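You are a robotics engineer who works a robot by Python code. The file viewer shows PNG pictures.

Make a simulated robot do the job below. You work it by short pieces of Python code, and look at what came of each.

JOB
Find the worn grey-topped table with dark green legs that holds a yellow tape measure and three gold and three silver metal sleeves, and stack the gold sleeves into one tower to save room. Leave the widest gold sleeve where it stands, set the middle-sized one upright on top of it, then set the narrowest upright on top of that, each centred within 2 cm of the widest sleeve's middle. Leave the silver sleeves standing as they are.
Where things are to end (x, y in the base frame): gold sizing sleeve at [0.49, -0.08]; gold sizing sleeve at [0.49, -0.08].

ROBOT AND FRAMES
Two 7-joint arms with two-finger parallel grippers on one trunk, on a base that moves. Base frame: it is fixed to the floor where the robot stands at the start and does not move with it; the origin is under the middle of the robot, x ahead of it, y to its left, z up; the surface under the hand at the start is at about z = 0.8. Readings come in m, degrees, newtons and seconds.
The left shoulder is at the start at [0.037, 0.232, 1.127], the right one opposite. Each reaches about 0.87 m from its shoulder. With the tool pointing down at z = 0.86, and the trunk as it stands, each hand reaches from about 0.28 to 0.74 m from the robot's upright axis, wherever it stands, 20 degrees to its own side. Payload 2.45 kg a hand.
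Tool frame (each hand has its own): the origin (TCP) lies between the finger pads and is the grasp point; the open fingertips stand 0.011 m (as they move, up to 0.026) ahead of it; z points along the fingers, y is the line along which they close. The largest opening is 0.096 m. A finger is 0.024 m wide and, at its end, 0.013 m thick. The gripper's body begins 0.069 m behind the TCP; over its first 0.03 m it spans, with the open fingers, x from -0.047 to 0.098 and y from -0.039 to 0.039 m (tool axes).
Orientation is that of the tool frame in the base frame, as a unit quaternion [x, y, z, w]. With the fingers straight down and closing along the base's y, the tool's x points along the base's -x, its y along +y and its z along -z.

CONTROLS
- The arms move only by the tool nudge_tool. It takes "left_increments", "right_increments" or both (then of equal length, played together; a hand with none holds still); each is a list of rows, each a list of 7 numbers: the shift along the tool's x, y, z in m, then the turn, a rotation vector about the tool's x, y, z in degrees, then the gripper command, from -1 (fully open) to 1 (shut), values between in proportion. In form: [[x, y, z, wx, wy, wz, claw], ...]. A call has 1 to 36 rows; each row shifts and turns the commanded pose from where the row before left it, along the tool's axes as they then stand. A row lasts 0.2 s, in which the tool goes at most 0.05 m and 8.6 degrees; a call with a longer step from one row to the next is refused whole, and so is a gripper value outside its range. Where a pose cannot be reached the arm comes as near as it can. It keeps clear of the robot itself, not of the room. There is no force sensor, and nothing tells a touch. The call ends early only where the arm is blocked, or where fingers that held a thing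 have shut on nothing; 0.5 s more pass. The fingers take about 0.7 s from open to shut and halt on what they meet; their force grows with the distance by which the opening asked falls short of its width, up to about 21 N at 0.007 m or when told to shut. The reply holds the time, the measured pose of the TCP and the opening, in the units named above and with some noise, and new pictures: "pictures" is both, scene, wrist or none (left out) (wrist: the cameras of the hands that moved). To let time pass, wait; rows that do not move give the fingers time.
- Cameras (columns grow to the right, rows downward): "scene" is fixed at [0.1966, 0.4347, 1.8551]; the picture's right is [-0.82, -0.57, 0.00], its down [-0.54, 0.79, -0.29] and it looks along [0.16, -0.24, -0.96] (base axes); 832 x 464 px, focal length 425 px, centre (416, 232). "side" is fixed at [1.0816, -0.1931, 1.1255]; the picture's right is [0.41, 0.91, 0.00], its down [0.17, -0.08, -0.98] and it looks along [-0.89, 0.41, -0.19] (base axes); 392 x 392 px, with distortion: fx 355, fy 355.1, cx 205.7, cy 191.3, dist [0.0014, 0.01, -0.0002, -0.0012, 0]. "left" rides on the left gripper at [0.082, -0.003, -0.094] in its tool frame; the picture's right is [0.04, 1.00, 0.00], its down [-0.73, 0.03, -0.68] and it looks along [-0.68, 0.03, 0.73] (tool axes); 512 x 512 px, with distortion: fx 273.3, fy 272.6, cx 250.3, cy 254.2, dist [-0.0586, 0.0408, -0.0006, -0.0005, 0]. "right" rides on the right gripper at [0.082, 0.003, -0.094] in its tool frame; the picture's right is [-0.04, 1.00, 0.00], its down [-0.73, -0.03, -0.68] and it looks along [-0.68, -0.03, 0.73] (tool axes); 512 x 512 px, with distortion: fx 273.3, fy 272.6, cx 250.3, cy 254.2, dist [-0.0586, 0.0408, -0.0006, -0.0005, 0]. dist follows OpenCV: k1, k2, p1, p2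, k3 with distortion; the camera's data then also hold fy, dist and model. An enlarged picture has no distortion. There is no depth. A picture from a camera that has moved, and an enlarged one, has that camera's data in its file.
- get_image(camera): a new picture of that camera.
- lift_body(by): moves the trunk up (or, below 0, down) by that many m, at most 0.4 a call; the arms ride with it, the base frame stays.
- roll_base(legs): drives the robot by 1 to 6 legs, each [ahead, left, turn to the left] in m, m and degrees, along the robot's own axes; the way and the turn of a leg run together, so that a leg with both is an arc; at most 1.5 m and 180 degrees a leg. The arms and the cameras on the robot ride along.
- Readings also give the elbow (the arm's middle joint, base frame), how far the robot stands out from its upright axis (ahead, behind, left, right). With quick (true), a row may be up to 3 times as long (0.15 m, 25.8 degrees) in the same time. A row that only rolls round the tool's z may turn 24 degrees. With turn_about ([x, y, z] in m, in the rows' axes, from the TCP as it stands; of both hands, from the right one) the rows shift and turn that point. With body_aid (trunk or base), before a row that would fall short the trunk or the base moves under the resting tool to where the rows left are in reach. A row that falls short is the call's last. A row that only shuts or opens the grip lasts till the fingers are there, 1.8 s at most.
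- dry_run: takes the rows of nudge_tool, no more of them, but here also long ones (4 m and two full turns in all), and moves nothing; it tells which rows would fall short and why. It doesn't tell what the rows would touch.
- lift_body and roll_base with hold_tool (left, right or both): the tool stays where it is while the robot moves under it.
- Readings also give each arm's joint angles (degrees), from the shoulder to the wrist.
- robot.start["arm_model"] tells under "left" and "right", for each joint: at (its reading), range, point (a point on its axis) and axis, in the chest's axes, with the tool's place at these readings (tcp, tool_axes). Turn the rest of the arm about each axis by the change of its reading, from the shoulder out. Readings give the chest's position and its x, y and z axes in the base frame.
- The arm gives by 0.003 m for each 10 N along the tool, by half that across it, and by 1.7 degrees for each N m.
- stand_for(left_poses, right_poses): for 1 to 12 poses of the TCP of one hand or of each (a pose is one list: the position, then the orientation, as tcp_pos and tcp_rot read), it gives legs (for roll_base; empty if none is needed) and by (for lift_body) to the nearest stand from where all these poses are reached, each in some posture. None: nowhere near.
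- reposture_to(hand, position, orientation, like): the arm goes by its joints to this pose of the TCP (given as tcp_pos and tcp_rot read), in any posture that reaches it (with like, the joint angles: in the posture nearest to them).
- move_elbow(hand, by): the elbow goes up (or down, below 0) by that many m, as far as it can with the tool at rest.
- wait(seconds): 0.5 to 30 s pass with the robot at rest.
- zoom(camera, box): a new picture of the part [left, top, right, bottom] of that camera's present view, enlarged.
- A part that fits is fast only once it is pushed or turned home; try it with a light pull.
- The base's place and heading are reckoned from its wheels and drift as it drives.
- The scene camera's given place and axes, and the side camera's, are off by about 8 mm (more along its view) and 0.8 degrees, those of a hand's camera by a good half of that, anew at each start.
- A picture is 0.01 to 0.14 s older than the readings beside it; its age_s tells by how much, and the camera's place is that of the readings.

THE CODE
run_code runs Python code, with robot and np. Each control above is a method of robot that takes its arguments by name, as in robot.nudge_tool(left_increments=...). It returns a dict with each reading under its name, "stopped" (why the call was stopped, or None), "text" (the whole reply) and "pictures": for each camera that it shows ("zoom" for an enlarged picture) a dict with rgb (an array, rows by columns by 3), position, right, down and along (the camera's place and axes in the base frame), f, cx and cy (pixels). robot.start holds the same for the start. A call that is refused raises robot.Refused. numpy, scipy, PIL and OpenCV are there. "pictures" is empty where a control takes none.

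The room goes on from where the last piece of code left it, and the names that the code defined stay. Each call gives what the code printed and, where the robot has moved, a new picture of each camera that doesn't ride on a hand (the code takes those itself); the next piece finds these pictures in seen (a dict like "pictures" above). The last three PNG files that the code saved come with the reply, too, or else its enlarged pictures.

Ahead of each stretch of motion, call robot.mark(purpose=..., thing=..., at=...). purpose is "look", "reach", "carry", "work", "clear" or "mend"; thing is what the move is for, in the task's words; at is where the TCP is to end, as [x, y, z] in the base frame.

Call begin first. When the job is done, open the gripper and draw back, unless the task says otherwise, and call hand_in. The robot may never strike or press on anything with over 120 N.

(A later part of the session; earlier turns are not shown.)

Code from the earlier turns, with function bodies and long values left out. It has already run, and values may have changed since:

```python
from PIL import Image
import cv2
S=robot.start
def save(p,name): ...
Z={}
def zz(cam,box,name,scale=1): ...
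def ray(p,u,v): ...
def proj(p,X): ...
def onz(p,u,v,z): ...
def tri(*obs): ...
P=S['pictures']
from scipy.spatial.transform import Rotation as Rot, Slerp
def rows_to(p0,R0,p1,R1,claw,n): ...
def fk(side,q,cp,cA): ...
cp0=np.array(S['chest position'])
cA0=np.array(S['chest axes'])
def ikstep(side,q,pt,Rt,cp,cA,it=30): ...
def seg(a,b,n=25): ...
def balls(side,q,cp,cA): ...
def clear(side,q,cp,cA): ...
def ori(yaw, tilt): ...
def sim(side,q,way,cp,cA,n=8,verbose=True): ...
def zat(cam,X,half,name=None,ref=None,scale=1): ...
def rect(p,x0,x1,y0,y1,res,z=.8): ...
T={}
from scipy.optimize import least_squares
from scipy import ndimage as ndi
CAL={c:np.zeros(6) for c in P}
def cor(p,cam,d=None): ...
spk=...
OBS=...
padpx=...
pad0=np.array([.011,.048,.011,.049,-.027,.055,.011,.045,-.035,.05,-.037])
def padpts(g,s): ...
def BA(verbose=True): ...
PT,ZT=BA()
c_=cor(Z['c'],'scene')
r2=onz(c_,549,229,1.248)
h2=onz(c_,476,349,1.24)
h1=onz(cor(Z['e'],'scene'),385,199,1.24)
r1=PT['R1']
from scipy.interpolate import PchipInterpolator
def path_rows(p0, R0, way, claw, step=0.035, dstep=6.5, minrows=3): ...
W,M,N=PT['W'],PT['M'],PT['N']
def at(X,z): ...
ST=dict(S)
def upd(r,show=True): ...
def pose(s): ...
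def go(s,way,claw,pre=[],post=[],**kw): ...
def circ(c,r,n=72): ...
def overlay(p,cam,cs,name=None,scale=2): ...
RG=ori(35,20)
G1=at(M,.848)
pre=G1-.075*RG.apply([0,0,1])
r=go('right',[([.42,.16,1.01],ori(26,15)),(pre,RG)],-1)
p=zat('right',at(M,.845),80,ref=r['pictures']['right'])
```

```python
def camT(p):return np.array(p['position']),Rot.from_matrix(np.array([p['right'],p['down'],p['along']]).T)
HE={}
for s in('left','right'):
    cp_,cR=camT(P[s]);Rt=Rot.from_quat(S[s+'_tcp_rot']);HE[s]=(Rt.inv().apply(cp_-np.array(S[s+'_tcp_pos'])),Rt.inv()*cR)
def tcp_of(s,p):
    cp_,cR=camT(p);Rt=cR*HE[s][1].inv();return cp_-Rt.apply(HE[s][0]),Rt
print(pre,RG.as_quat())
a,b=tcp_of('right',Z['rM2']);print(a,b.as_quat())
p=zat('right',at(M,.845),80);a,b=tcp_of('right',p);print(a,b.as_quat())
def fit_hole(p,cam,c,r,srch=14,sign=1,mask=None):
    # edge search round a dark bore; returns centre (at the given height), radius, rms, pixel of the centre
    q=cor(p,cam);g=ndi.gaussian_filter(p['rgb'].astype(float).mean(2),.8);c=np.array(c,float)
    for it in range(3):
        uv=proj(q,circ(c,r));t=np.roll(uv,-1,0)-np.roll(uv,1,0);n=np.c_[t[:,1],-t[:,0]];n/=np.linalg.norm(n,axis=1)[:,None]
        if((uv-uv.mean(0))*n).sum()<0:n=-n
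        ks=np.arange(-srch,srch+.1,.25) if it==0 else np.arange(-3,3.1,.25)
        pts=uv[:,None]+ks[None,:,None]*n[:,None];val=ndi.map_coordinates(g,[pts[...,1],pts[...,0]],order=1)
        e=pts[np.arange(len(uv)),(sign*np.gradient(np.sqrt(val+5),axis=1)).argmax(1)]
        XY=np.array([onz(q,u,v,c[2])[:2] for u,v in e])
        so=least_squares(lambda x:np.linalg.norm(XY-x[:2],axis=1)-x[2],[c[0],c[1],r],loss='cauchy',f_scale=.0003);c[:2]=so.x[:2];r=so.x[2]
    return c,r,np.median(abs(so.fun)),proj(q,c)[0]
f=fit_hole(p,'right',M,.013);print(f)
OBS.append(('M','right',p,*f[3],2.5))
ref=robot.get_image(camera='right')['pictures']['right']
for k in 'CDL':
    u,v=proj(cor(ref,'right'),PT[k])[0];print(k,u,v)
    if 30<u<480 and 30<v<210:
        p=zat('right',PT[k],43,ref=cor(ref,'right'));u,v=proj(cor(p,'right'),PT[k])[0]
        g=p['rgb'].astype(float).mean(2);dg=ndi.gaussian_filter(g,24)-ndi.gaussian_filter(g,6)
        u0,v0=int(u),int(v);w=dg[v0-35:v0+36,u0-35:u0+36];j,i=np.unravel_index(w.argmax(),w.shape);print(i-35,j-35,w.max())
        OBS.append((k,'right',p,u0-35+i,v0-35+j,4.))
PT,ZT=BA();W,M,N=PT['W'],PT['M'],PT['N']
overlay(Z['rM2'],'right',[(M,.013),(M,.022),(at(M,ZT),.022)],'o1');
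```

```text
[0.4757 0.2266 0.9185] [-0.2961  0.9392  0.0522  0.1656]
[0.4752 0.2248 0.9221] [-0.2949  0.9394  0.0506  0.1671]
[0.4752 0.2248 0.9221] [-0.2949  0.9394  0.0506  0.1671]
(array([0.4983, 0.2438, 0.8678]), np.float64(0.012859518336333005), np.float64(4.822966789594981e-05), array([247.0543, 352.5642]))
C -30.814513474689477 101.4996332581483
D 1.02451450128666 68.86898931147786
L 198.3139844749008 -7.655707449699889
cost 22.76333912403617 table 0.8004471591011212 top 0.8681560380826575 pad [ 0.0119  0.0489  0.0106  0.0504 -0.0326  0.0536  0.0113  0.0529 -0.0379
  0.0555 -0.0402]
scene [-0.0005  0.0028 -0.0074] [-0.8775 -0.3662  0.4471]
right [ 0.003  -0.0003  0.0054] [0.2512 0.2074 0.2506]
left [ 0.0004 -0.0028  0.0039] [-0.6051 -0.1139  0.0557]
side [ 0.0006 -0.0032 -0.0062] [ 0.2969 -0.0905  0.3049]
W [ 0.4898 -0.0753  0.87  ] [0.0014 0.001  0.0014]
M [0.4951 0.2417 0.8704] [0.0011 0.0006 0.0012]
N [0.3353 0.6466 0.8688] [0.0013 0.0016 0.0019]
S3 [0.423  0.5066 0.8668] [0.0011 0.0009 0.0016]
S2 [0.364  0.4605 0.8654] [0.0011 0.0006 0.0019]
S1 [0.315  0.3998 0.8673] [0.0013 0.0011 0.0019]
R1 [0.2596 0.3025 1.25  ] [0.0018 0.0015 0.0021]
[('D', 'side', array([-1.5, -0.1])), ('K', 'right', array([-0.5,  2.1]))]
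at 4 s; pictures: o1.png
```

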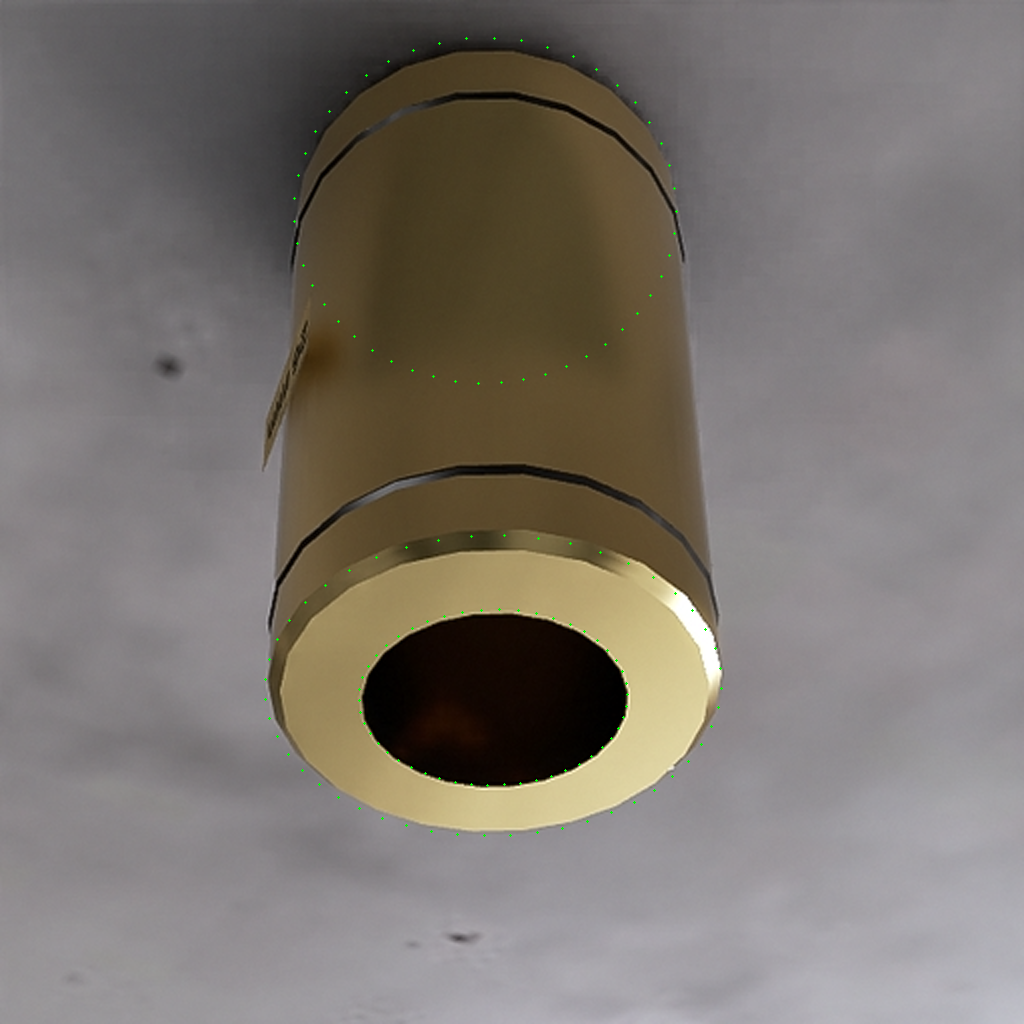

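```python
def pose(s):return tcp_of(s,robot.get_image(camera=s)['pictures'][s])
G1=at(M,.849)
robot.mark(purpose='reach',thing='middle-sized gold sleeve',at=[float(x) for x in G1])
r=go('right',[(G1,RG)],-1,post=[[0,0,0,0,0,0,1]],step=.025)
pg1,Rg1=pose('right');print(G1,pg1,Rg1.as_quat())
save(r['pictures']['right'],'r.png')
p=zat('side',at(M,.85),40,ref=cor(P['side'],'side'));overlay(p,'side',[(M,.013),(M,.022),(at(M,ZT),.022)],'o1');
```

```text
time_s: 6.4
left_tcp_pos: [0.4115, 0.4082, 1.0847]
left_tcp_rot: [0.0, 1.0, -0.001, -0.001]
left_width: 0.0962
left_joint angles: [-9.2, 121.6, 21.5, 107.1, 120.6, -85.8, 25.9]
left_elbow: [0.1111, 0.5199, 1.3032]
right_tcp_pos: [0.4962, 0.2414, 0.8474]
right_tcp_rot: [-0.297, 0.939, 0.054, 0.164]
right_width: 0.0409
right_joint angles: [90.9, -16.4, -100.4, 64.5, -104.9, 66.4, -129.2]
right_elbow: [0.3544, -0.1069, 1.1001]
right joints allow a turn about the tool's z of: [320.0, -40.0]
trunk travel left (down, up): [-0.296, 0.271]
robot x, y, heading: [-0.0005, 0.0017, 0.2]
stands out: [0.531, 0.275, 0.604, 0.298]
chest position: [0.0212, 0.0035, 1.1272]
chest axes: [[0.9964, -0.0003, -0.0844], [0.0, 1.0, -0.0039], [0.0844, 0.0038, 0.9964]]
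[0.4951 0.2417 0.849 ] [0.496  0.2423 0.8485] [-0.297   0.939   0.0549  0.1643]
at 6 s; pictures: scene, side, r.png, o1.png
```

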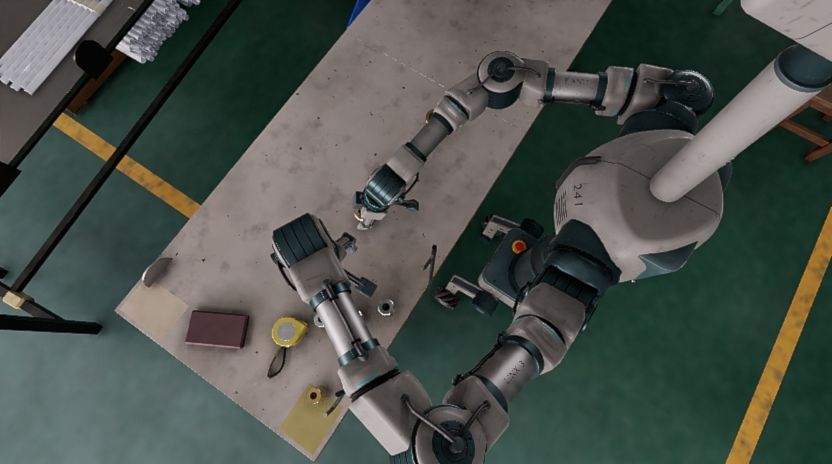

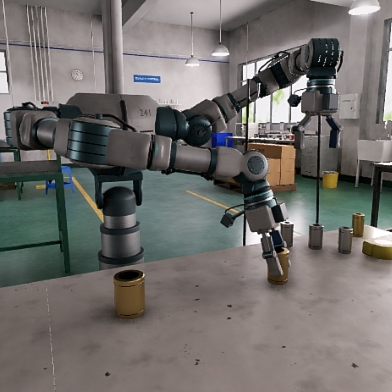

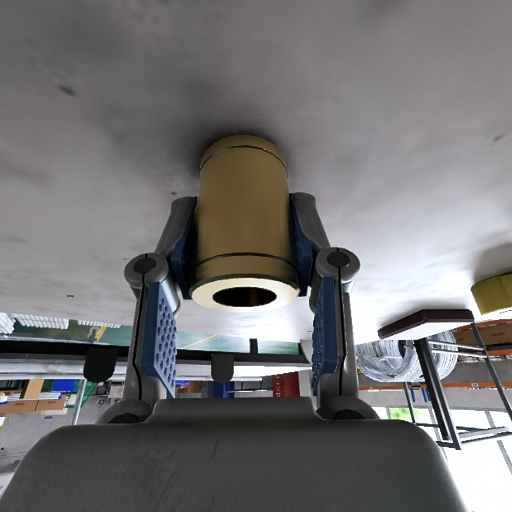

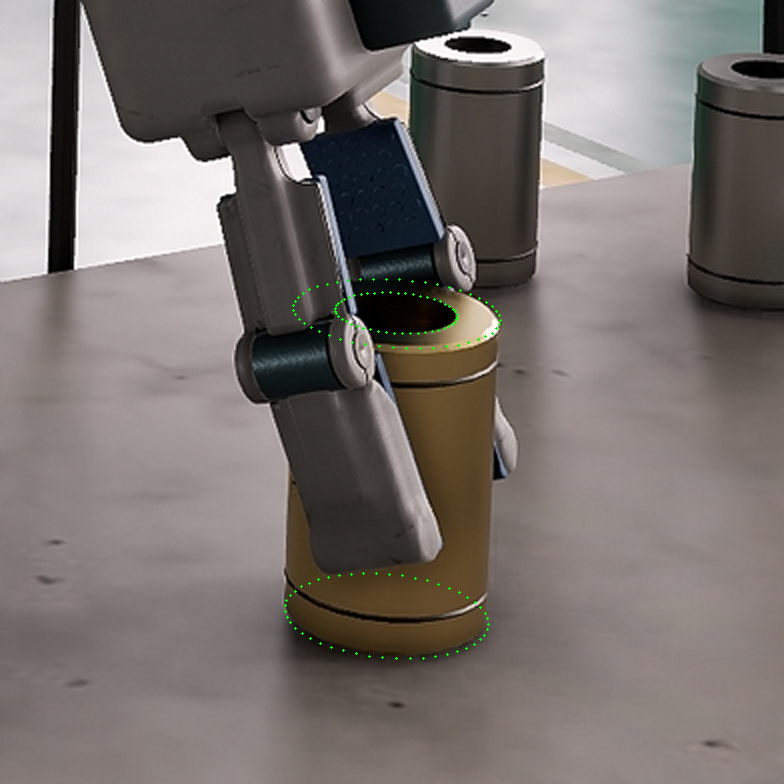

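```python
ref1=robot.zoom(camera='right',box=[140,110,350,320])['pictures']['zoom']
f=fit_hole(ref1,'right',M,.013,srch=6);print(f)
top_t=Rg1.inv().apply(f[0]-pg1);print('top in tool',top_t)
RP=Rot.from_euler('z',-20,degrees=True)*Rg1
PL1=at(W,W[2]+.07)-RP.apply(top_t);print(PL1)
robot.mark(purpose='carry',thing='middle-sized gold sleeve',at=[float(x) for x in PL1])
r=go('right',[(pg1+[0,0,.04],Rg1),(pg1+[0,-.07,.105],Rot.from_euler('z',-4,degrees=True)*Rg1),(PL1+[0,.04,.035],RP),(PL1+[0,0,.015],RP)],1,step=.03)
pc,Rc=pose('right');print(pc,(Rc*RP.inv()).as_rotvec(degrees=True))
top=pc+Rc.apply(top_t);print('top',top)
cs=[(top,.022),(top-[0,0,.07],.022),(W,.018),(W,.027)]
p=robot.zoom(camera='right',box=[140,110,350,320])['pictures']['zoom']
Image.fromarray(np.hstack([ref1['rgb'],p['rgb']])).save('r.png')
p=zat('side',at(W,.895),50,ref=cor(P['side'],'side'));Z['sW2']=p;overlay(p,'side',cs,'o1',2.5)
p=robot.zoom(camera='right',box=[120,40,380,300])['pictures']['zoom'];overlay(p,'right',cs+[(at(W,ZT),.027)],'o2');
```

```text
(array([0.4962, 0.2426, 0.8704]), np.float64(0.012680760384500923), np.float64(0.00011732838465688608), array([254.6627, 456.9889]))
top in tool [-0.0078  0.0002 -0.0205]
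[ 0.4894 -0.0755  0.9181]
time_s: 8.5
left_tcp_pos: [0.4131, 0.4093, 1.0849]
left_tcp_rot: [0.0, 1.0, -0.001, -0.001]
left_width: 0.0962
left_joint angles: [-9.4, 121.4, 21.4, 107.0, 120.4, -85.7, 25.7]
left_elbow: [0.1082, 0.52, 1.3029]
right_tcp_pos: [0.4941, 0.1263, 0.9521]
right_tcp_rot: [-0.235, 0.957, 0.044, 0.167]
right_width: 0.0
right_joint angles: [100.6, 3.8, -93.0, 90.8, -101.5, 77.0, -118.3]
right_elbow: [0.3807, -0.2239, 1.1634]
right joints allow a turn about the tool's z of: [320.0, -50.0]
trunk travel left (down, up): [-0.296, 0.271]
robot x, y, heading: [-0.0005, 0.0018, 0.2]
stands out: [0.517, 0.275, 0.604, 0.294]
chest position: [0.0204, 0.0034, 1.1286]
chest axes: [[0.9965, -0.0003, -0.0835], [0.0001, 1.0, -0.0031], [0.0835, 0.0031, 0.9965]]
stopped in row 8 (right hand): the held thing left the tool; the commanded pose is now the measured one
[0.4934 0.1276 0.9542] [ 0.0395  0.0988 12.5271]
top [0.4937 0.1278 0.9762]
at 9 s; pictures: scene, side, r.png, o1.png, o2.png
```

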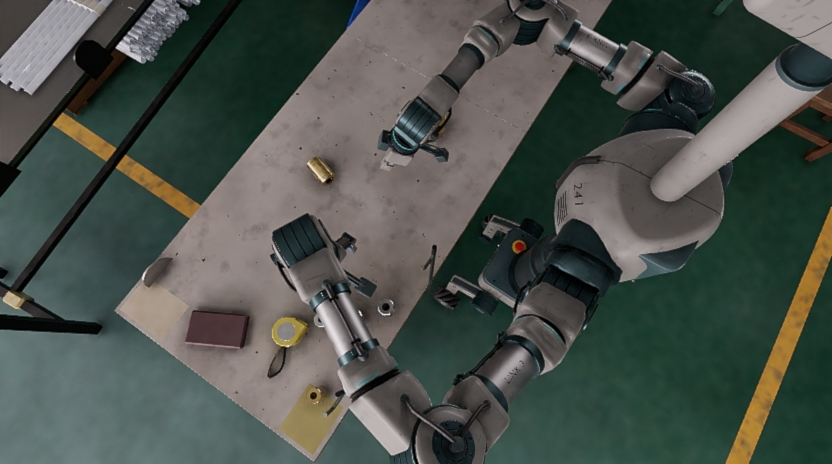

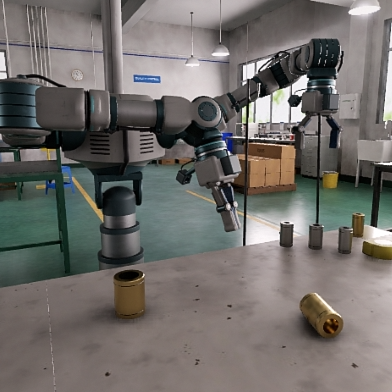

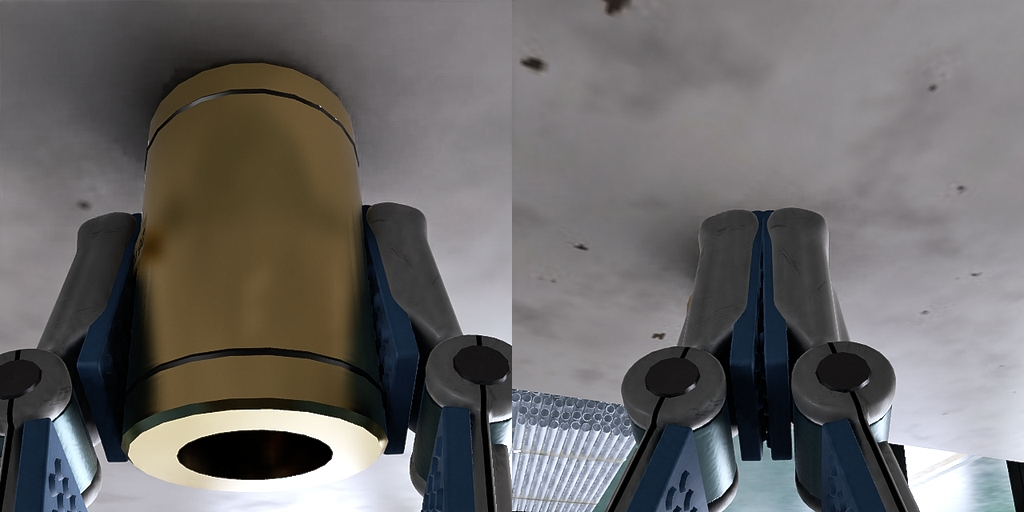

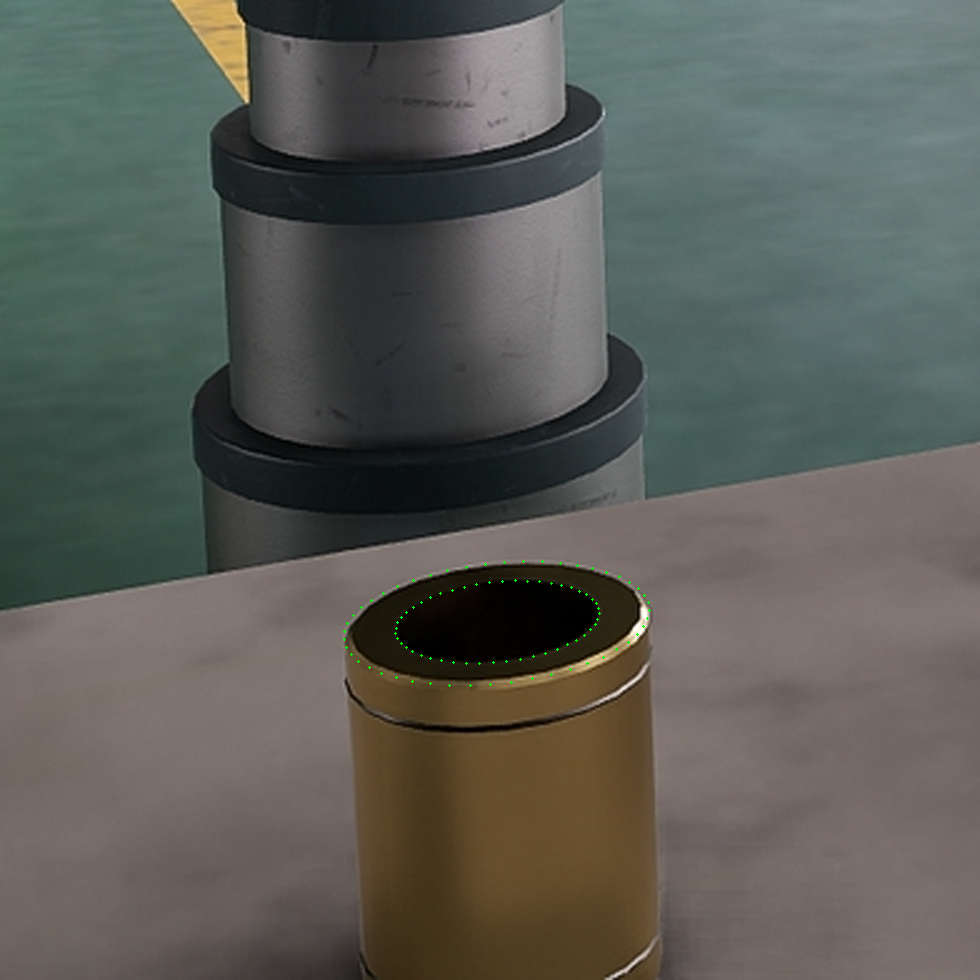

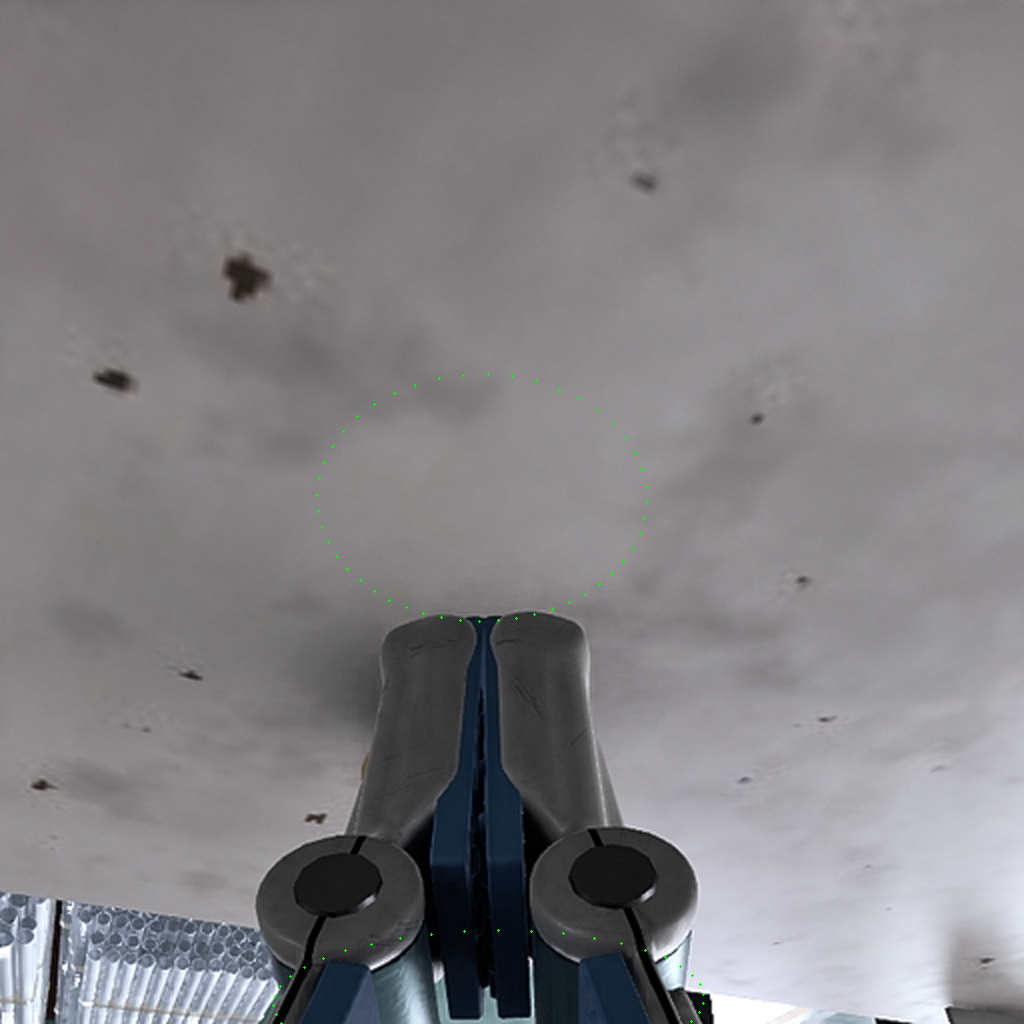

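```python
X=onz(cor(seen['scene'],'scene'),320,170,.822);print(X)
a=robot.get_image(camera='scene')['pictures']['scene']
Image.fromarray(np.vstack([seen['scene']['rgb'],a['rgb']])).save('o1.png')
p=zat('scene',X,40,'sL',ref=cor(P['scene'],'scene'),scale=1.5)
p=zat('side',X,45,'dL',ref=cor(P['side'],'side'),scale=2)
```

```text
[0.6733 0.2019 0.822 ]
at 9 s; pictures: o1.png, sL.png, dL.png
```

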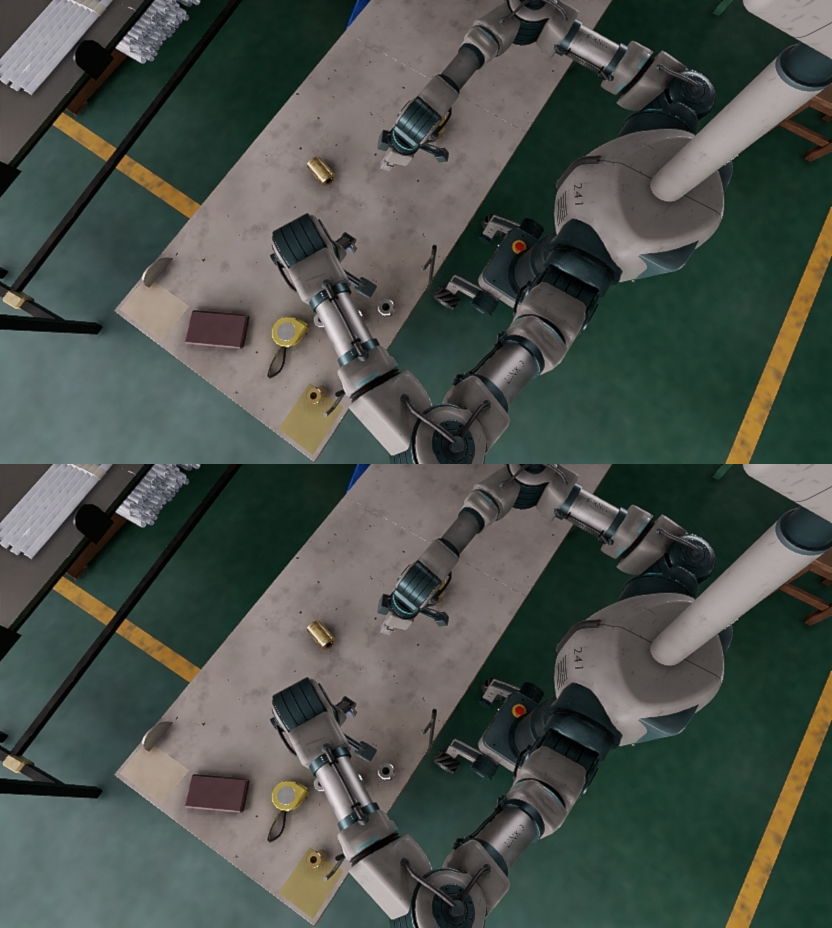

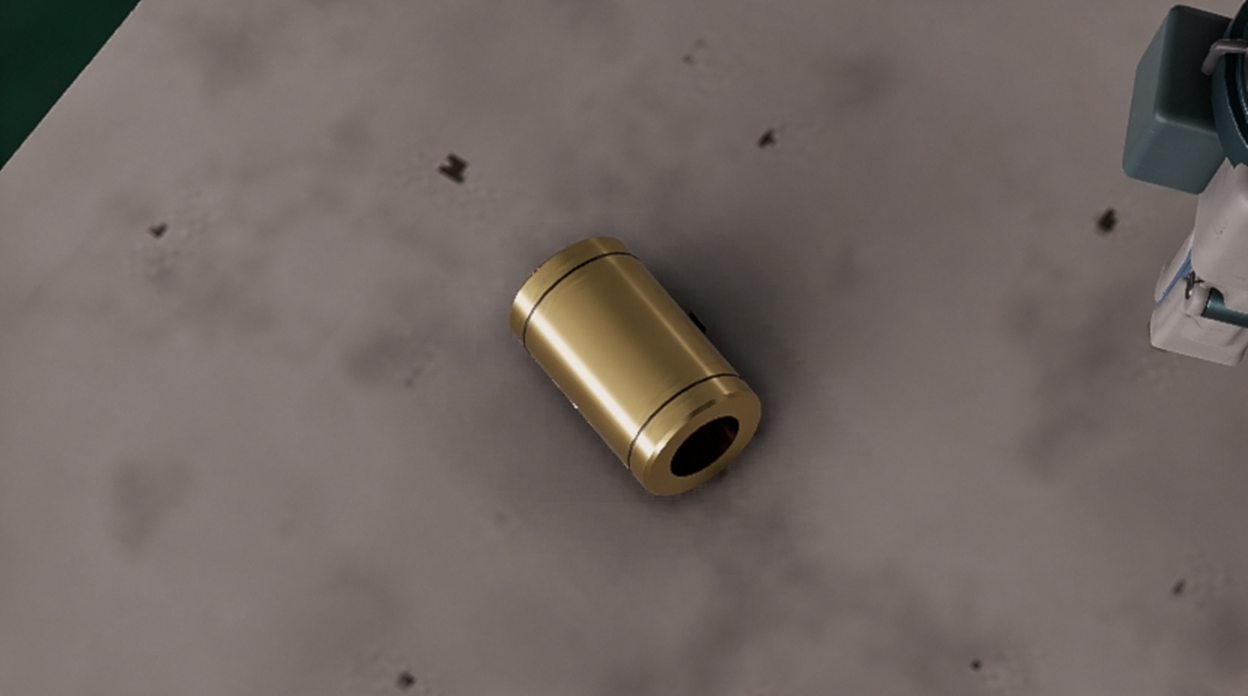

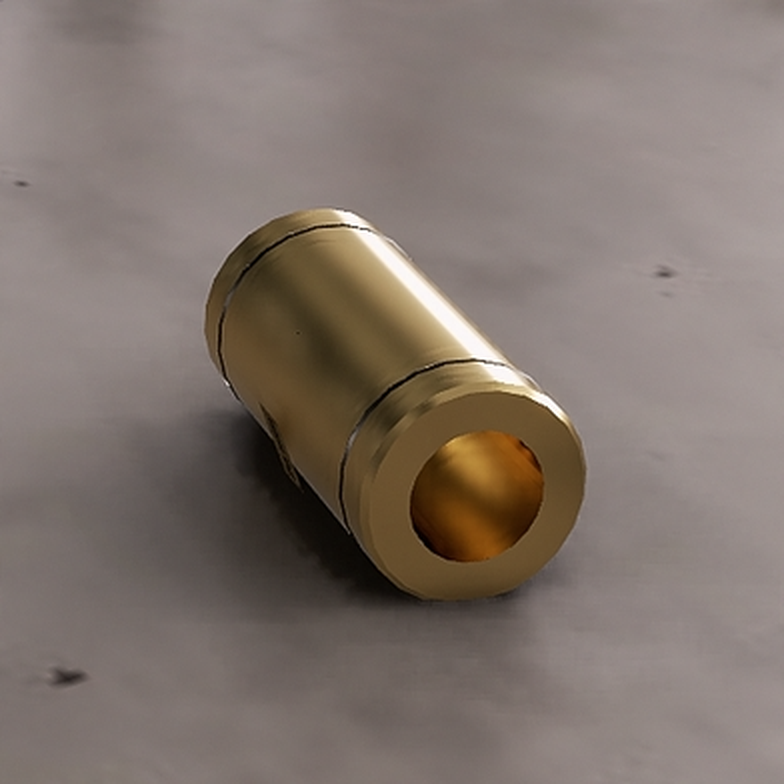

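```python
E1=onz(cor(Z['sL'],'scene'),704.5/1.5,446/1.5,ZT+.022);E2=onz(cor(Z['dL'],'side'),477/2,496.5/2,ZT+.022)
print(E1,E2,np.linalg.norm(E2-E1),np.degrees(np.arctan2(*(E2-E1)[1::-1])))
LC=(E1+E2)/2;LA=(E2-E1)/np.linalg.norm(E2-E1);LN=np.cross(LA,[0,0,1.])
print(LC,LA,LN)
p=zat('side',LC+.019*LN-[0,0,.011],12,ref=cor(P['side'],'side'));Z['lab']=p;print(p['f'])
Image.fromarray((255*(p['rgb']/255.)**.55).astype(np.uint8)).resize((900,900),Image.BICUBIC).save('o1.png')
Image.fromarray((255*(ref1['rgb']/255.)**.6).astype(np.uint8)).resize((1200,1200),Image.BICUBIC).save('o2.png')
p=zat('left',LC,43,'lL',scale=1.5)
```

```text
[0.6349 0.2116 0.8224] [0.7057 0.1905 0.8224] 0.07390543046057621 -16.62566797208441
[0.6703 0.2011 0.8224] [ 0.9582 -0.2861 -0.    ] [-0.2861 -0.9582  0.    ]
5397.0
at 9 s; pictures: o1.png, o2.png, lL.png
```

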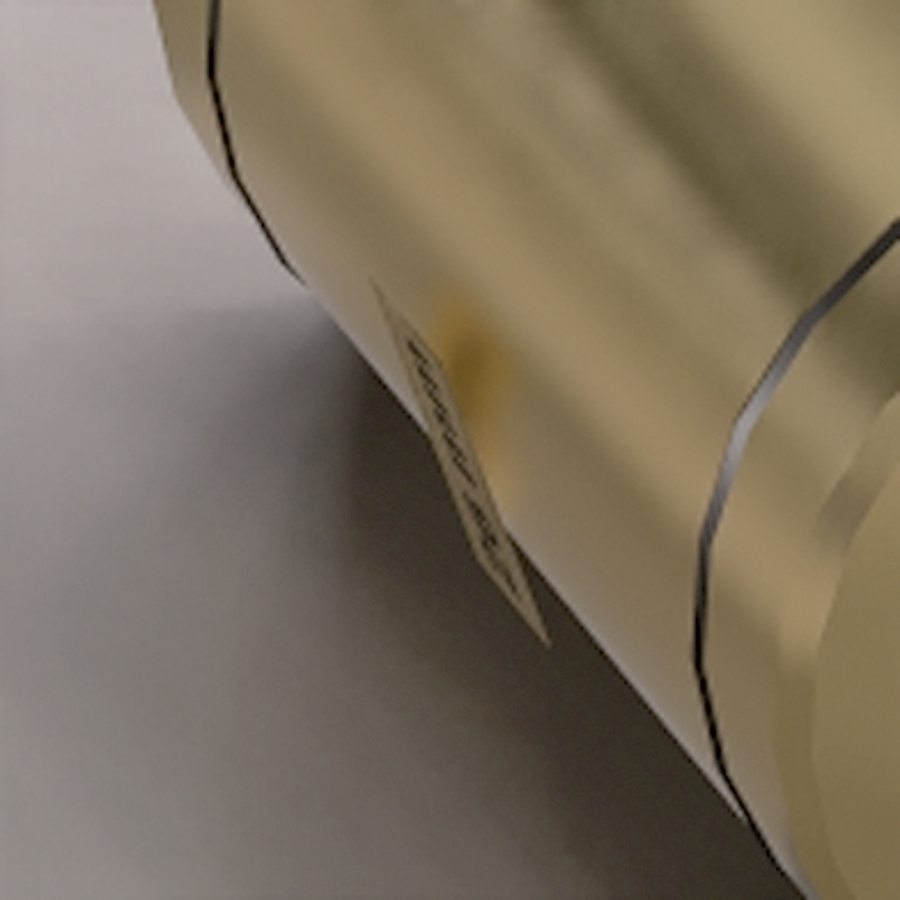

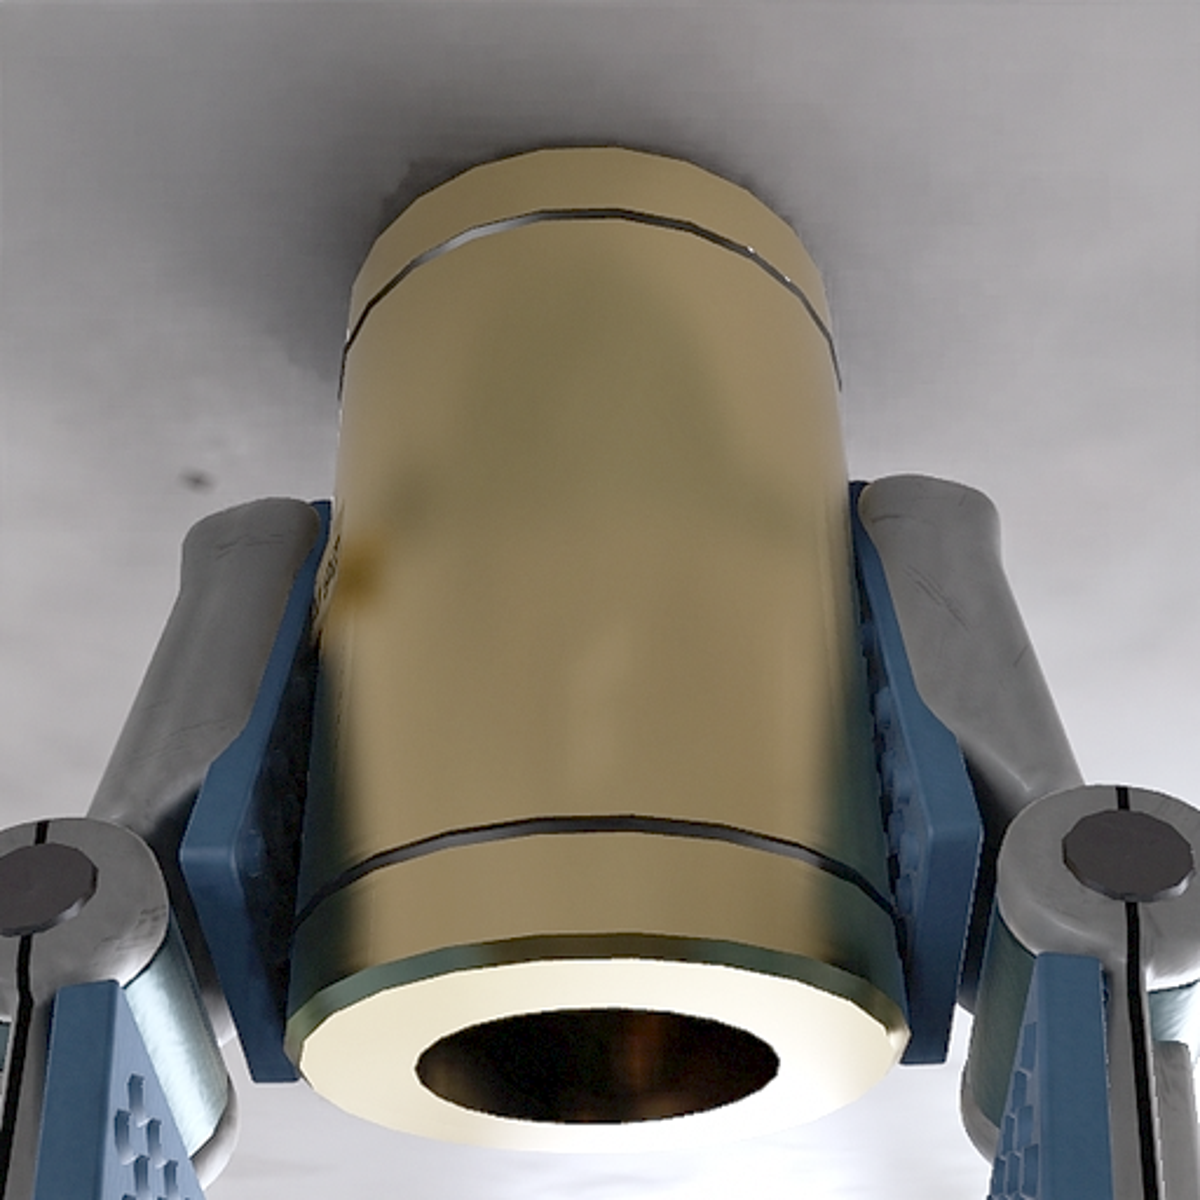

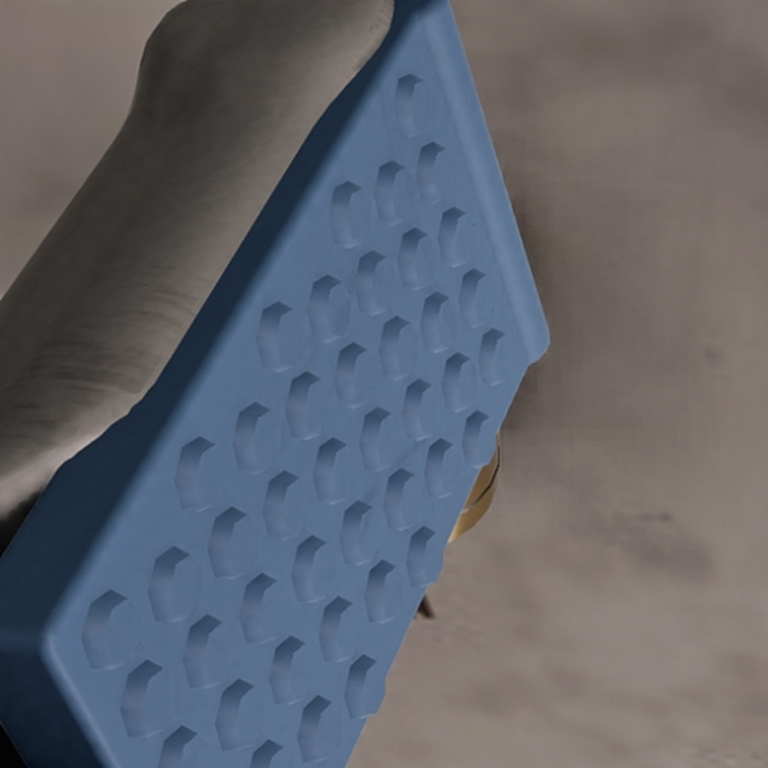

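```python
im=np.array(Image.open('o1.png'))
src=np.float32([(372,278),(438,356),(551,648),(481,566)])  # upper near, upper far, lower far, lower near
dst=np.float32([(100,50),(340,50),(340,650),(100,650)])
Image.fromarray(cv2.warpPerspective(im,cv2.getPerspectiveTransform(src,dst),(440,700),flags=cv2.INTER_CUBIC)).save('lab.png')
```

```text
at 9 s; pictures: lab.png
```

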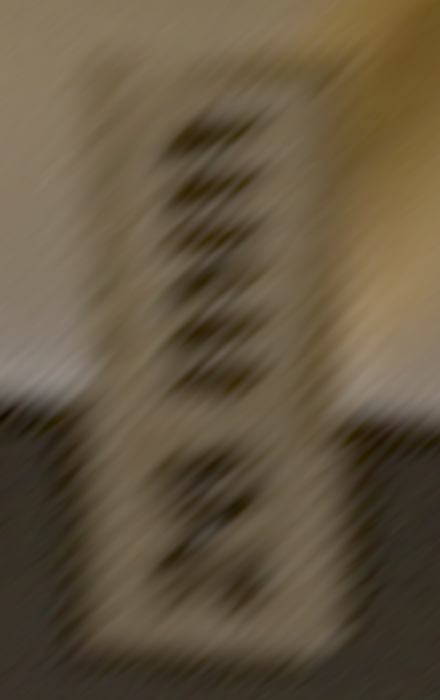

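```python
def to_tool_plane(p,cam,u,v,ax,val):
    o,d=ray(cor(p,cam),u,v);t,R=tcp_of(cam,p);o=R.inv().apply(o-t);d=R.inv().apply(d);return o+d*(val-o[ax])/d[ax]
k=1200/512
for u,v in[(330,500),(850,482),(235,852),(925,832)]:print(to_tool_plane(ref1,'right',u/k,v/k,0,.0119))
for u,v in[(298,1080),(903,1062)]:print(to_tool_plane(ref1,'right',u/k,v/k,0,-.0119))
print('chest front',onz(cor(P['scene'],'scene'),555,200,1.15))
hd=np.degrees(np.arctan2(LA[1],LA[0]))
RG=ori(hd,30);G2=LC-.0105*RG.apply([0,0,1])
pc,Rc=pose('right')
for off in([0,.2,.07],[0,.24,.07]):
  for psi in(-80,-100,-120):
    off=np.array(off);RPl=ori(psi,-60);PL=at(W,.905)-.0105*RPl.apply([0,0,1])
    way=[(G2-.08*RG.apply([0,0,1]),RG),(G2,RG),(G2+[-.03,-.02,.11],RG),(PL+[0,0,.05],RPl),(PL,RPl)]
    print(off,psi)
    sim('right',ST['right_joint angles'],way,cp0+off,cA0)
    rows=path_rows(pc,Rc,[(p-off,R) for p,R in way],-1,step=.045,dstep=8.5);print(len(rows))
    rows=path_rows(pc,Rc,[(p-off,R) for p,R in way],-1,step=.06,dstep=12)
    print(robot.dry_run(right_increments=rows)['text'])
```

```text
[ 0.0119 -0.0222  0.0262]
[0.0119 0.0221 0.0259]
[ 0.0119 -0.0222 -0.0175]
[ 0.0119  0.0222 -0.0177]
[-0.0119 -0.0226 -0.0173]
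[-0.0119  0.0227 -0.0173]
chest front [0.1402 0.0896 1.15  ]
[0.   0.2  0.07] -80
   [0.627 0.214 0.901] [  90.    4. -104.   70. -121.   74.  -88.] el [ 0.38 -0.03  1.16] (0.109, 'cam-r1') err 0.000
   [0.665 0.203 0.832] [  82.   -2. -106.   52. -122.   64.  -95.] el [0.37 0.01 1.12] (0.219, 'fore-r1') err 0.000
   [0.635 0.183 0.942] [  94.    9. -103.   75. -118.   75.  -90.] el [ 0.38 -0.06  1.19] (0.231, 'wr-r1') err 0.000
   [ 0.491 -0.084  0.96 ] [ 66.  60. -70.  78. -42.  81. -94.] el [ 0.21 -0.32  1.11] (0.238, 'cam-r1') err 0.000
   [ 0.491 -0.084  0.91 ] [  62.   58.  -71.   73.  -42.   80. -100.] el [ 0.22 -0.31  1.09] (0.344, 'up-r1') err 0.000
26
every row is in reach
[0.   0.2  0.07] -100
   [0.627 0.214 0.901] [  90.    4. -104.   70. -121.   74.  -88.] el [ 0.38 -0.03  1.16] (0.109, 'cam-r1') err 0.000
   [0.665 0.203 0.832] [  82.   -2. -106.   52. -122.   64.  -95.] el [0.37 0.01 1.12] (0.219, 'fore-r1') err 0.000
   [0.635 0.183 0.942] [  94.    9. -103.   75. -118.   75.  -90.] el [ 0.38 -0.06  1.19] (0.231, 'wr-r1') err 0.000
   [ 0.488 -0.084  0.96 ] [ 59.  71. -67.  94. -41.  57. -83.] el [ 0.16 -0.35  1.13] (0.237, 'cam-r1') err 0.000
   [ 0.488 -0.084  0.91 ] [ 55.  68. -68.  90. -40.  56. -89.] el [ 0.16 -0.34  1.11] (0.344, 'up-r1') err 0.000
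27
every row is in reach
[0.   0.2  0.07] -120
   [0.627 0.214 0.901] [  90.    4. -104.   70. -121.   74.  -88.] el [ 0.38 -0.03  1.16] (0.109, 'cam-r1') err 0.000
   [0.665 0.203 0.832] [  82.   -2. -106.   52. -122.   64.  -95.] el [0.37 0.01 1.12] (0.219, 'fore-r1') err 0.000
   [0.635 0.183 0.942] [  94.    9. -103.   75. -118.   75.  -90.] el [ 0.38 -0.06  1.19] (0.231, 'wr-r1') err 0.000
   [ 0.485 -0.083  0.96 ] [ 55.  79. -68. 109. -47.  32. -67.] el [ 0.12 -0.37  1.15] (0.235, 'cam-r1') err 0.000
   [ 0.485 -0.083  0.91 ] [ 49.  76. -69. 105. -44.  29. -76.] el [ 0.12 -0.36  1.13] (0.344, 'up-r1') err 0.000
28
every row is in reach
[0.   0.24 0.07] -80
   [0.627 0.214 0.901] [  90.   10. -104.   76. -122.   73.  -88.] el [ 0.38 -0.02  1.17] (0.104, 'cam-r1') err 0.000
   [0.665 0.203 0.832] [  83.    5. -106.   59. -123.   63.  -95.] el [0.37 0.   1.12] (0.218, 'fore-r1') err 0.000
   [0.635 0.183 0.942] [  94.   15. -103.   80. -119.   75.  -91.] el [ 0.38 -0.05  1.19] (0.231, 'wr-r1') err 0.000
   [ 0.491 -0.084  0.96 ] [ 67.  62. -72.  72. -40.  86. -98.] el [ 0.21 -0.28  1.12] (0.238, 'cam-r1') err 0.000
   [ 0.491 -0.084  0.91 ] [  64.   59.  -73.   67.  -40.   84. -104.] el [ 0.22 -0.27  1.1 ] (0.312, 'up-r1') err 0.000
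26
every row is in reach
[0.   0.24 0.07] -100
   [0.627 0.214 0.901] [  90.   10. -104.   76. -122.   73.  -88.] el [ 0.38 -0.02  1.17] (0.104, 'cam-r1') err 0.000
   [0.665 0.203 0.832] [  83.    5. -106.   59. -123.   63.  -95.] el [0.37 0.   1.12] (0.218, 'fore-r1') err 0.000
   [0.635 0.183 0.942] [  94.   15. -103.   80. -119.   75.  -91.] el [ 0.38 -0.05  1.19] (0.231, 'wr-r1') err 0.000
   [ 0.488 -0.084  0.96 ] [ 61.  73. -70.  89. -37.  62. -88.] el [ 0.15 -0.31  1.14] (0.237, 'cam-r1') err 0.000
   [ 0.488 -0.084  0.91 ] [ 57.  70. -71.  84. -36.  60. -95.] el [ 0.16 -0.31  1.12] (0.312, 'up-r1') err 0.000
27
every row is in reach
[0.   0.24 0.07] -120
   [0.627 0.214 0.901] [  90.   10. -104.   76. -122.   73.  -88.] el [ 0.38 -0.02  1.17] (0.104, 'cam-r1') err 0.000
   [0.665 0.203 0.832] [  83.    5. -106.   59. -123.   63.  -95.] el [0.37 0.   1.12] (0.218, 'fore-r1') err 0.000
   [0.635 0.183 0.942] [  94.   15. -103.   80. -119.   75.  -91.] el [ 0.38 -0.05  1.19] (0.231, 'wr-r1') err 0.000
   [ 0.485 -0.083  0.96 ] [ 56.  82. -70. 104. -39.  36. -76.] el [ 0.11 -0.33  1.16] (0.235, 'cam-r1') err 0.000
   [ 0.485 -0.083  0.91 ] [ 51.  78. -71. 100. -34.  34. -85.] el [ 0.12 -0.32  1.14] (0.311, 'up-r1') err 0.000
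28
every row is in reach
at 9 s; pictures: scene, side
```

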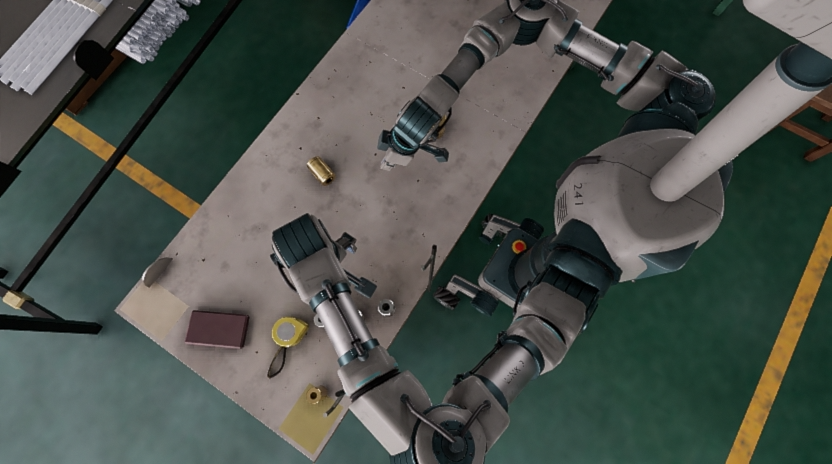

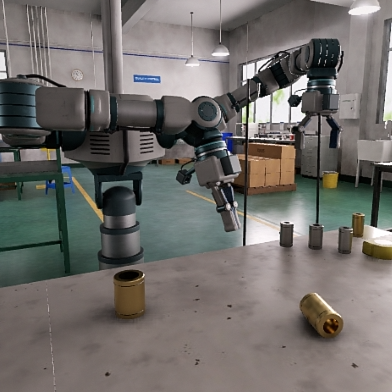

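```python
pl,Rl=pose('left')
for off in([0,.2,.08],[0,.24,.10]):
  off=np.array(off)
  print(off,'ride',min(clear('left',ST['left_joint angles'],cp0+off*[t,t,1],cA0) for t in np.linspace(0,1,12)),min(clear('right',ST['right_joint angles'],cp0+off*[t,t,1],cA0) for t in np.linspace(0,1,12)))
  for yaw,tilt in[(-60,0),(-90,0),(-90,12),(-110,12),(-110,20)]:
    R=ori(yaw,tilt);print(' ',yaw,tilt);G=at(N,.846)
    way=[(G-.08*R.apply([0,0,1]),R),(G,R),(G+[.03,.0,.15],R),([.45,.62,1.15],ori(yaw/2,tilt))]
    sim('left',ST['left_joint angles'],way,cp0+off,cA0)
    print(robot.dry_run(left_increments=path_rows(pl,Rl,[(p-off,R) for p,R in way],-1,step=.05,dstep=8.5))['text'])
```

```text
[0.   0.2  0.08] ride (0.035, 'cam-r2') (0.097, 'cam-r1')
  -60 0
   [0.335 0.647 0.926] [-13.  74.  14. 122.  75. -94. -33.] el [0.04 0.76 1.12] (0.036, 'cam-r2') err 0.000
   [0.335 0.647 0.846] [-10.  70.   0. 117.  66. -86. -35.] el [0.04 0.75 1.09] (0.056, 'fing-r2') err 0.000
   [0.365 0.647 0.996] [  12.   79.   -1.  118.   83. -101.  -32.] el [0.08 0.77 1.15] (0.055, 'fore-r2') err 0.000
   [0.45 0.62 1.15] [  95.   69.  -65.   99.   94. -115.    1.] el [0.19 0.74 1.22] (0.06, 'fore-r2') err 0.000
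every row is in reach
  -90 0
   [0.335 0.647 0.926] [-14.  75.  14. 122.  76. -93. -63.] el [0.04 0.77 1.12] (0.04, 'cam-r2') err 0.000
   [0.335 0.647 0.846] [-10.  71.  -0. 117.  67. -85. -65.] el [0.04 0.76 1.09] (0.059, 'fore-r2') err 0.000
   [0.365 0.647 0.996] [ 12.  80.  -2. 118.  84. -99. -62.] el [0.08 0.77 1.15] (0.055, 'fore-r2') err 0.000
   [0.45 0.62 1.15] [  95.   69.  -65.   99.   94. -115.  -14.] el [0.19 0.74 1.22] (0.06, 'fore-r2') err 0.000
every row is in reach
  -90 12
   [0.335 0.663 0.924] [-14.  66.  22. 114.  82. -98. -75.] el [0.02 0.75 1.08] (0.041, 'cam-r2') err 0.000
   [0.335 0.647 0.846] [-12.  62.  11. 111.  74. -90. -76.] el [0.02 0.74 1.05] (0.078, 'fing-r2') err 0.000
   [0.365 0.647 0.996] [   4.   74.   12.  113.   90. -102.  -68.] el [0.07 0.76 1.12] (0.079, 'fing-r2') err 0.000
   [0.45 0.62 1.15] [  71.   70.  -34.  102.   92. -112.  -15.] el [0.17 0.75 1.18] (0.086, 'fore-r2') err 0.000
every row is in reach
  -110 12
   [0.341 0.662 0.924] [-12.  76.  14. 111.  88. -92. -93.] el [0.04 0.77 1.12] (0.045, 'cam-r2') err 0.000
   [0.335 0.647 0.846] [ -8.  71.   1. 109.  80. -85. -94.] el [0.04 0.76 1.09] (0.088, 'wr-r2') err 0.000
   [0.365 0.647 0.996] [ 12.  80.  -1. 110.  95. -99. -87.] el [0.08 0.77 1.15] (0.089, 'fore-r2') err 0.000
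   [0.45 0.62 1.15] [  70.   68.  -32.  100.   92. -114.  -26.] el [0.18 0.74 1.17] (0.09, 'fore-r2') err 0.000
every row is in reach
  -110 20
   [0.345 0.672 0.921] [ -6.  74.   9. 102.  94. -95. -99.] el [0.05 0.76 1.11] (0.047, 'cam-r2') err 0.000
   [0.335 0.647 0.846] [ -6.  68.   1. 103.  86. -89. -99.] el [0.05 0.75 1.08] (0.096, 'fing-r2') err 0.000
   [0.365 0.647 0.996] [  14.   76.   -1.  105.   99. -103.  -91.] el [0.08 0.76 1.13] (0.097, 'fing-r2') err 0.000
   [0.45 0.62 1.15] [  57.   66.  -16.  101.   93. -113.  -27.] el [0.17 0.74 1.14] (0.096, 'fore-r2') err 0.000
every row is in reach
[0.   0.24 0.1 ] ride (0.043, 'cam-r2') (0.093, 'cam-r1')
  -60 0
   [0.335 0.647 0.926] [-26. 101.   7. 125.  83. -65. -20.] el [0.1  0.81 1.27] (0.054, 'wr-r2') err 0.000
   [0.335 0.647 0.846] [-51. 110.  14. 119.  77. -47. -13.] el [0.16 0.79 1.27] (0.056, 'fing-r2') err 0.000
   [0.365 0.647 0.996] [-21. 105.  12. 122.  94. -71. -24.] el [0.11 0.8  1.3 ] (0.058, 'fing-r2') err 0.000
   [0.45 0.62 1.15] [-23. 126.  27. 104. 120. -79.  -3.] el [0.16 0.74 1.4 ] (0.068, 'fore-r2') err 0.000
every row is in reach
  -90 0
   [0.335 0.647 0.926] [-27. 100.   8. 125.  83. -66. -50.] el [0.1  0.81 1.26] (0.054, 'wr-r2') err 0.000
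   [0.335 0.647 0.846] [-52. 110.  15. 119.  77. -47. -44.] el [0.16 0.79 1.27] (0.058, 'fore-r2') err 0.000
   [0.365 0.647 0.996] [-21. 104.  14. 122.  94. -72. -53.] el [0.1 0.8 1.3] (0.062, 'fore-r2') err 0.000
   [0.45 0.62 1.15] [-23. 126.  27. 104. 120. -78. -18.] el [0.16 0.74 1.41] (0.069, 'fore-r2') err 0.000
every row is in reach
  -90 12
   [0.335 0.663 0.924] [-15.  71.  14. 118.  82. -88. -68.] el [0.03 0.8  1.12] (0.068, 'cam-r2') err 0.000
   [0.335 0.647 0.846] [ -9.  66.  -1. 114.  73. -82. -69.] el [0.03 0.78 1.08] (0.078, 'fing-r2') err 0.000
   [0.365 0.647 0.996] [  8.  75.   2. 118.  90. -96. -62.] el [0.07 0.8  1.14] (0.079, 'fing-r2') err 0.000
   [0.45 0.62 1.15] [  64.   64.  -28.  108.   89. -114.   -9.] el [0.19 0.77 1.17] (0.088, 'fing-r2') err 0.000
every row is in reach
  -110 12
   [0.341 0.662 0.924] [-24.  95.   7. 115.  98. -67. -87.] el [0.08 0.81 1.25] (0.072, 'cam-r2') err 0.000
   [0.335 0.647 0.846] [-51. 108.  14. 112.  99. -45. -86.] el [0.15 0.8  1.27] (0.088, 'wr-r2') err 0.000
   [0.365 0.647 0.996] [-21. 102.  12. 115. 107. -72. -85.] el [0.1  0.81 1.29] (0.09, 'wr-r2') err 0.000
   [0.45 0.62 1.15] [-15. 121.  20. 106. 124. -70. -32.] el [0.13 0.76 1.39] (0.1, 'fing-r2') err 0.000
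every row is in reach
  -110 20
   [0.345 0.672 0.921] [ -0.  81.  -7. 107.  98. -82. -94.] el [0.06 0.81 1.17] (0.074, 'cam-r2') err 0.000
   [0.335 0.647 0.846] [  1.  72. -15. 107.  88. -79. -93.] el [0.06 0.8  1.11] (0.096, 'fing-r2') err 0.000
   [0.365 0.647 0.996] [ 18.  77. -10. 110.  99. -96. -85.] el [0.09 0.8  1.15] (0.097, 'fing-r2') err 0.000
   [0.45 0.62 1.15] [  55.   65.  -18.  107.   92. -109.  -21.] el [0.17 0.78 1.15] (0.099, 'fing-r2') err 0.000
every row is in reach
at 9 s; pictures: scene, side
```

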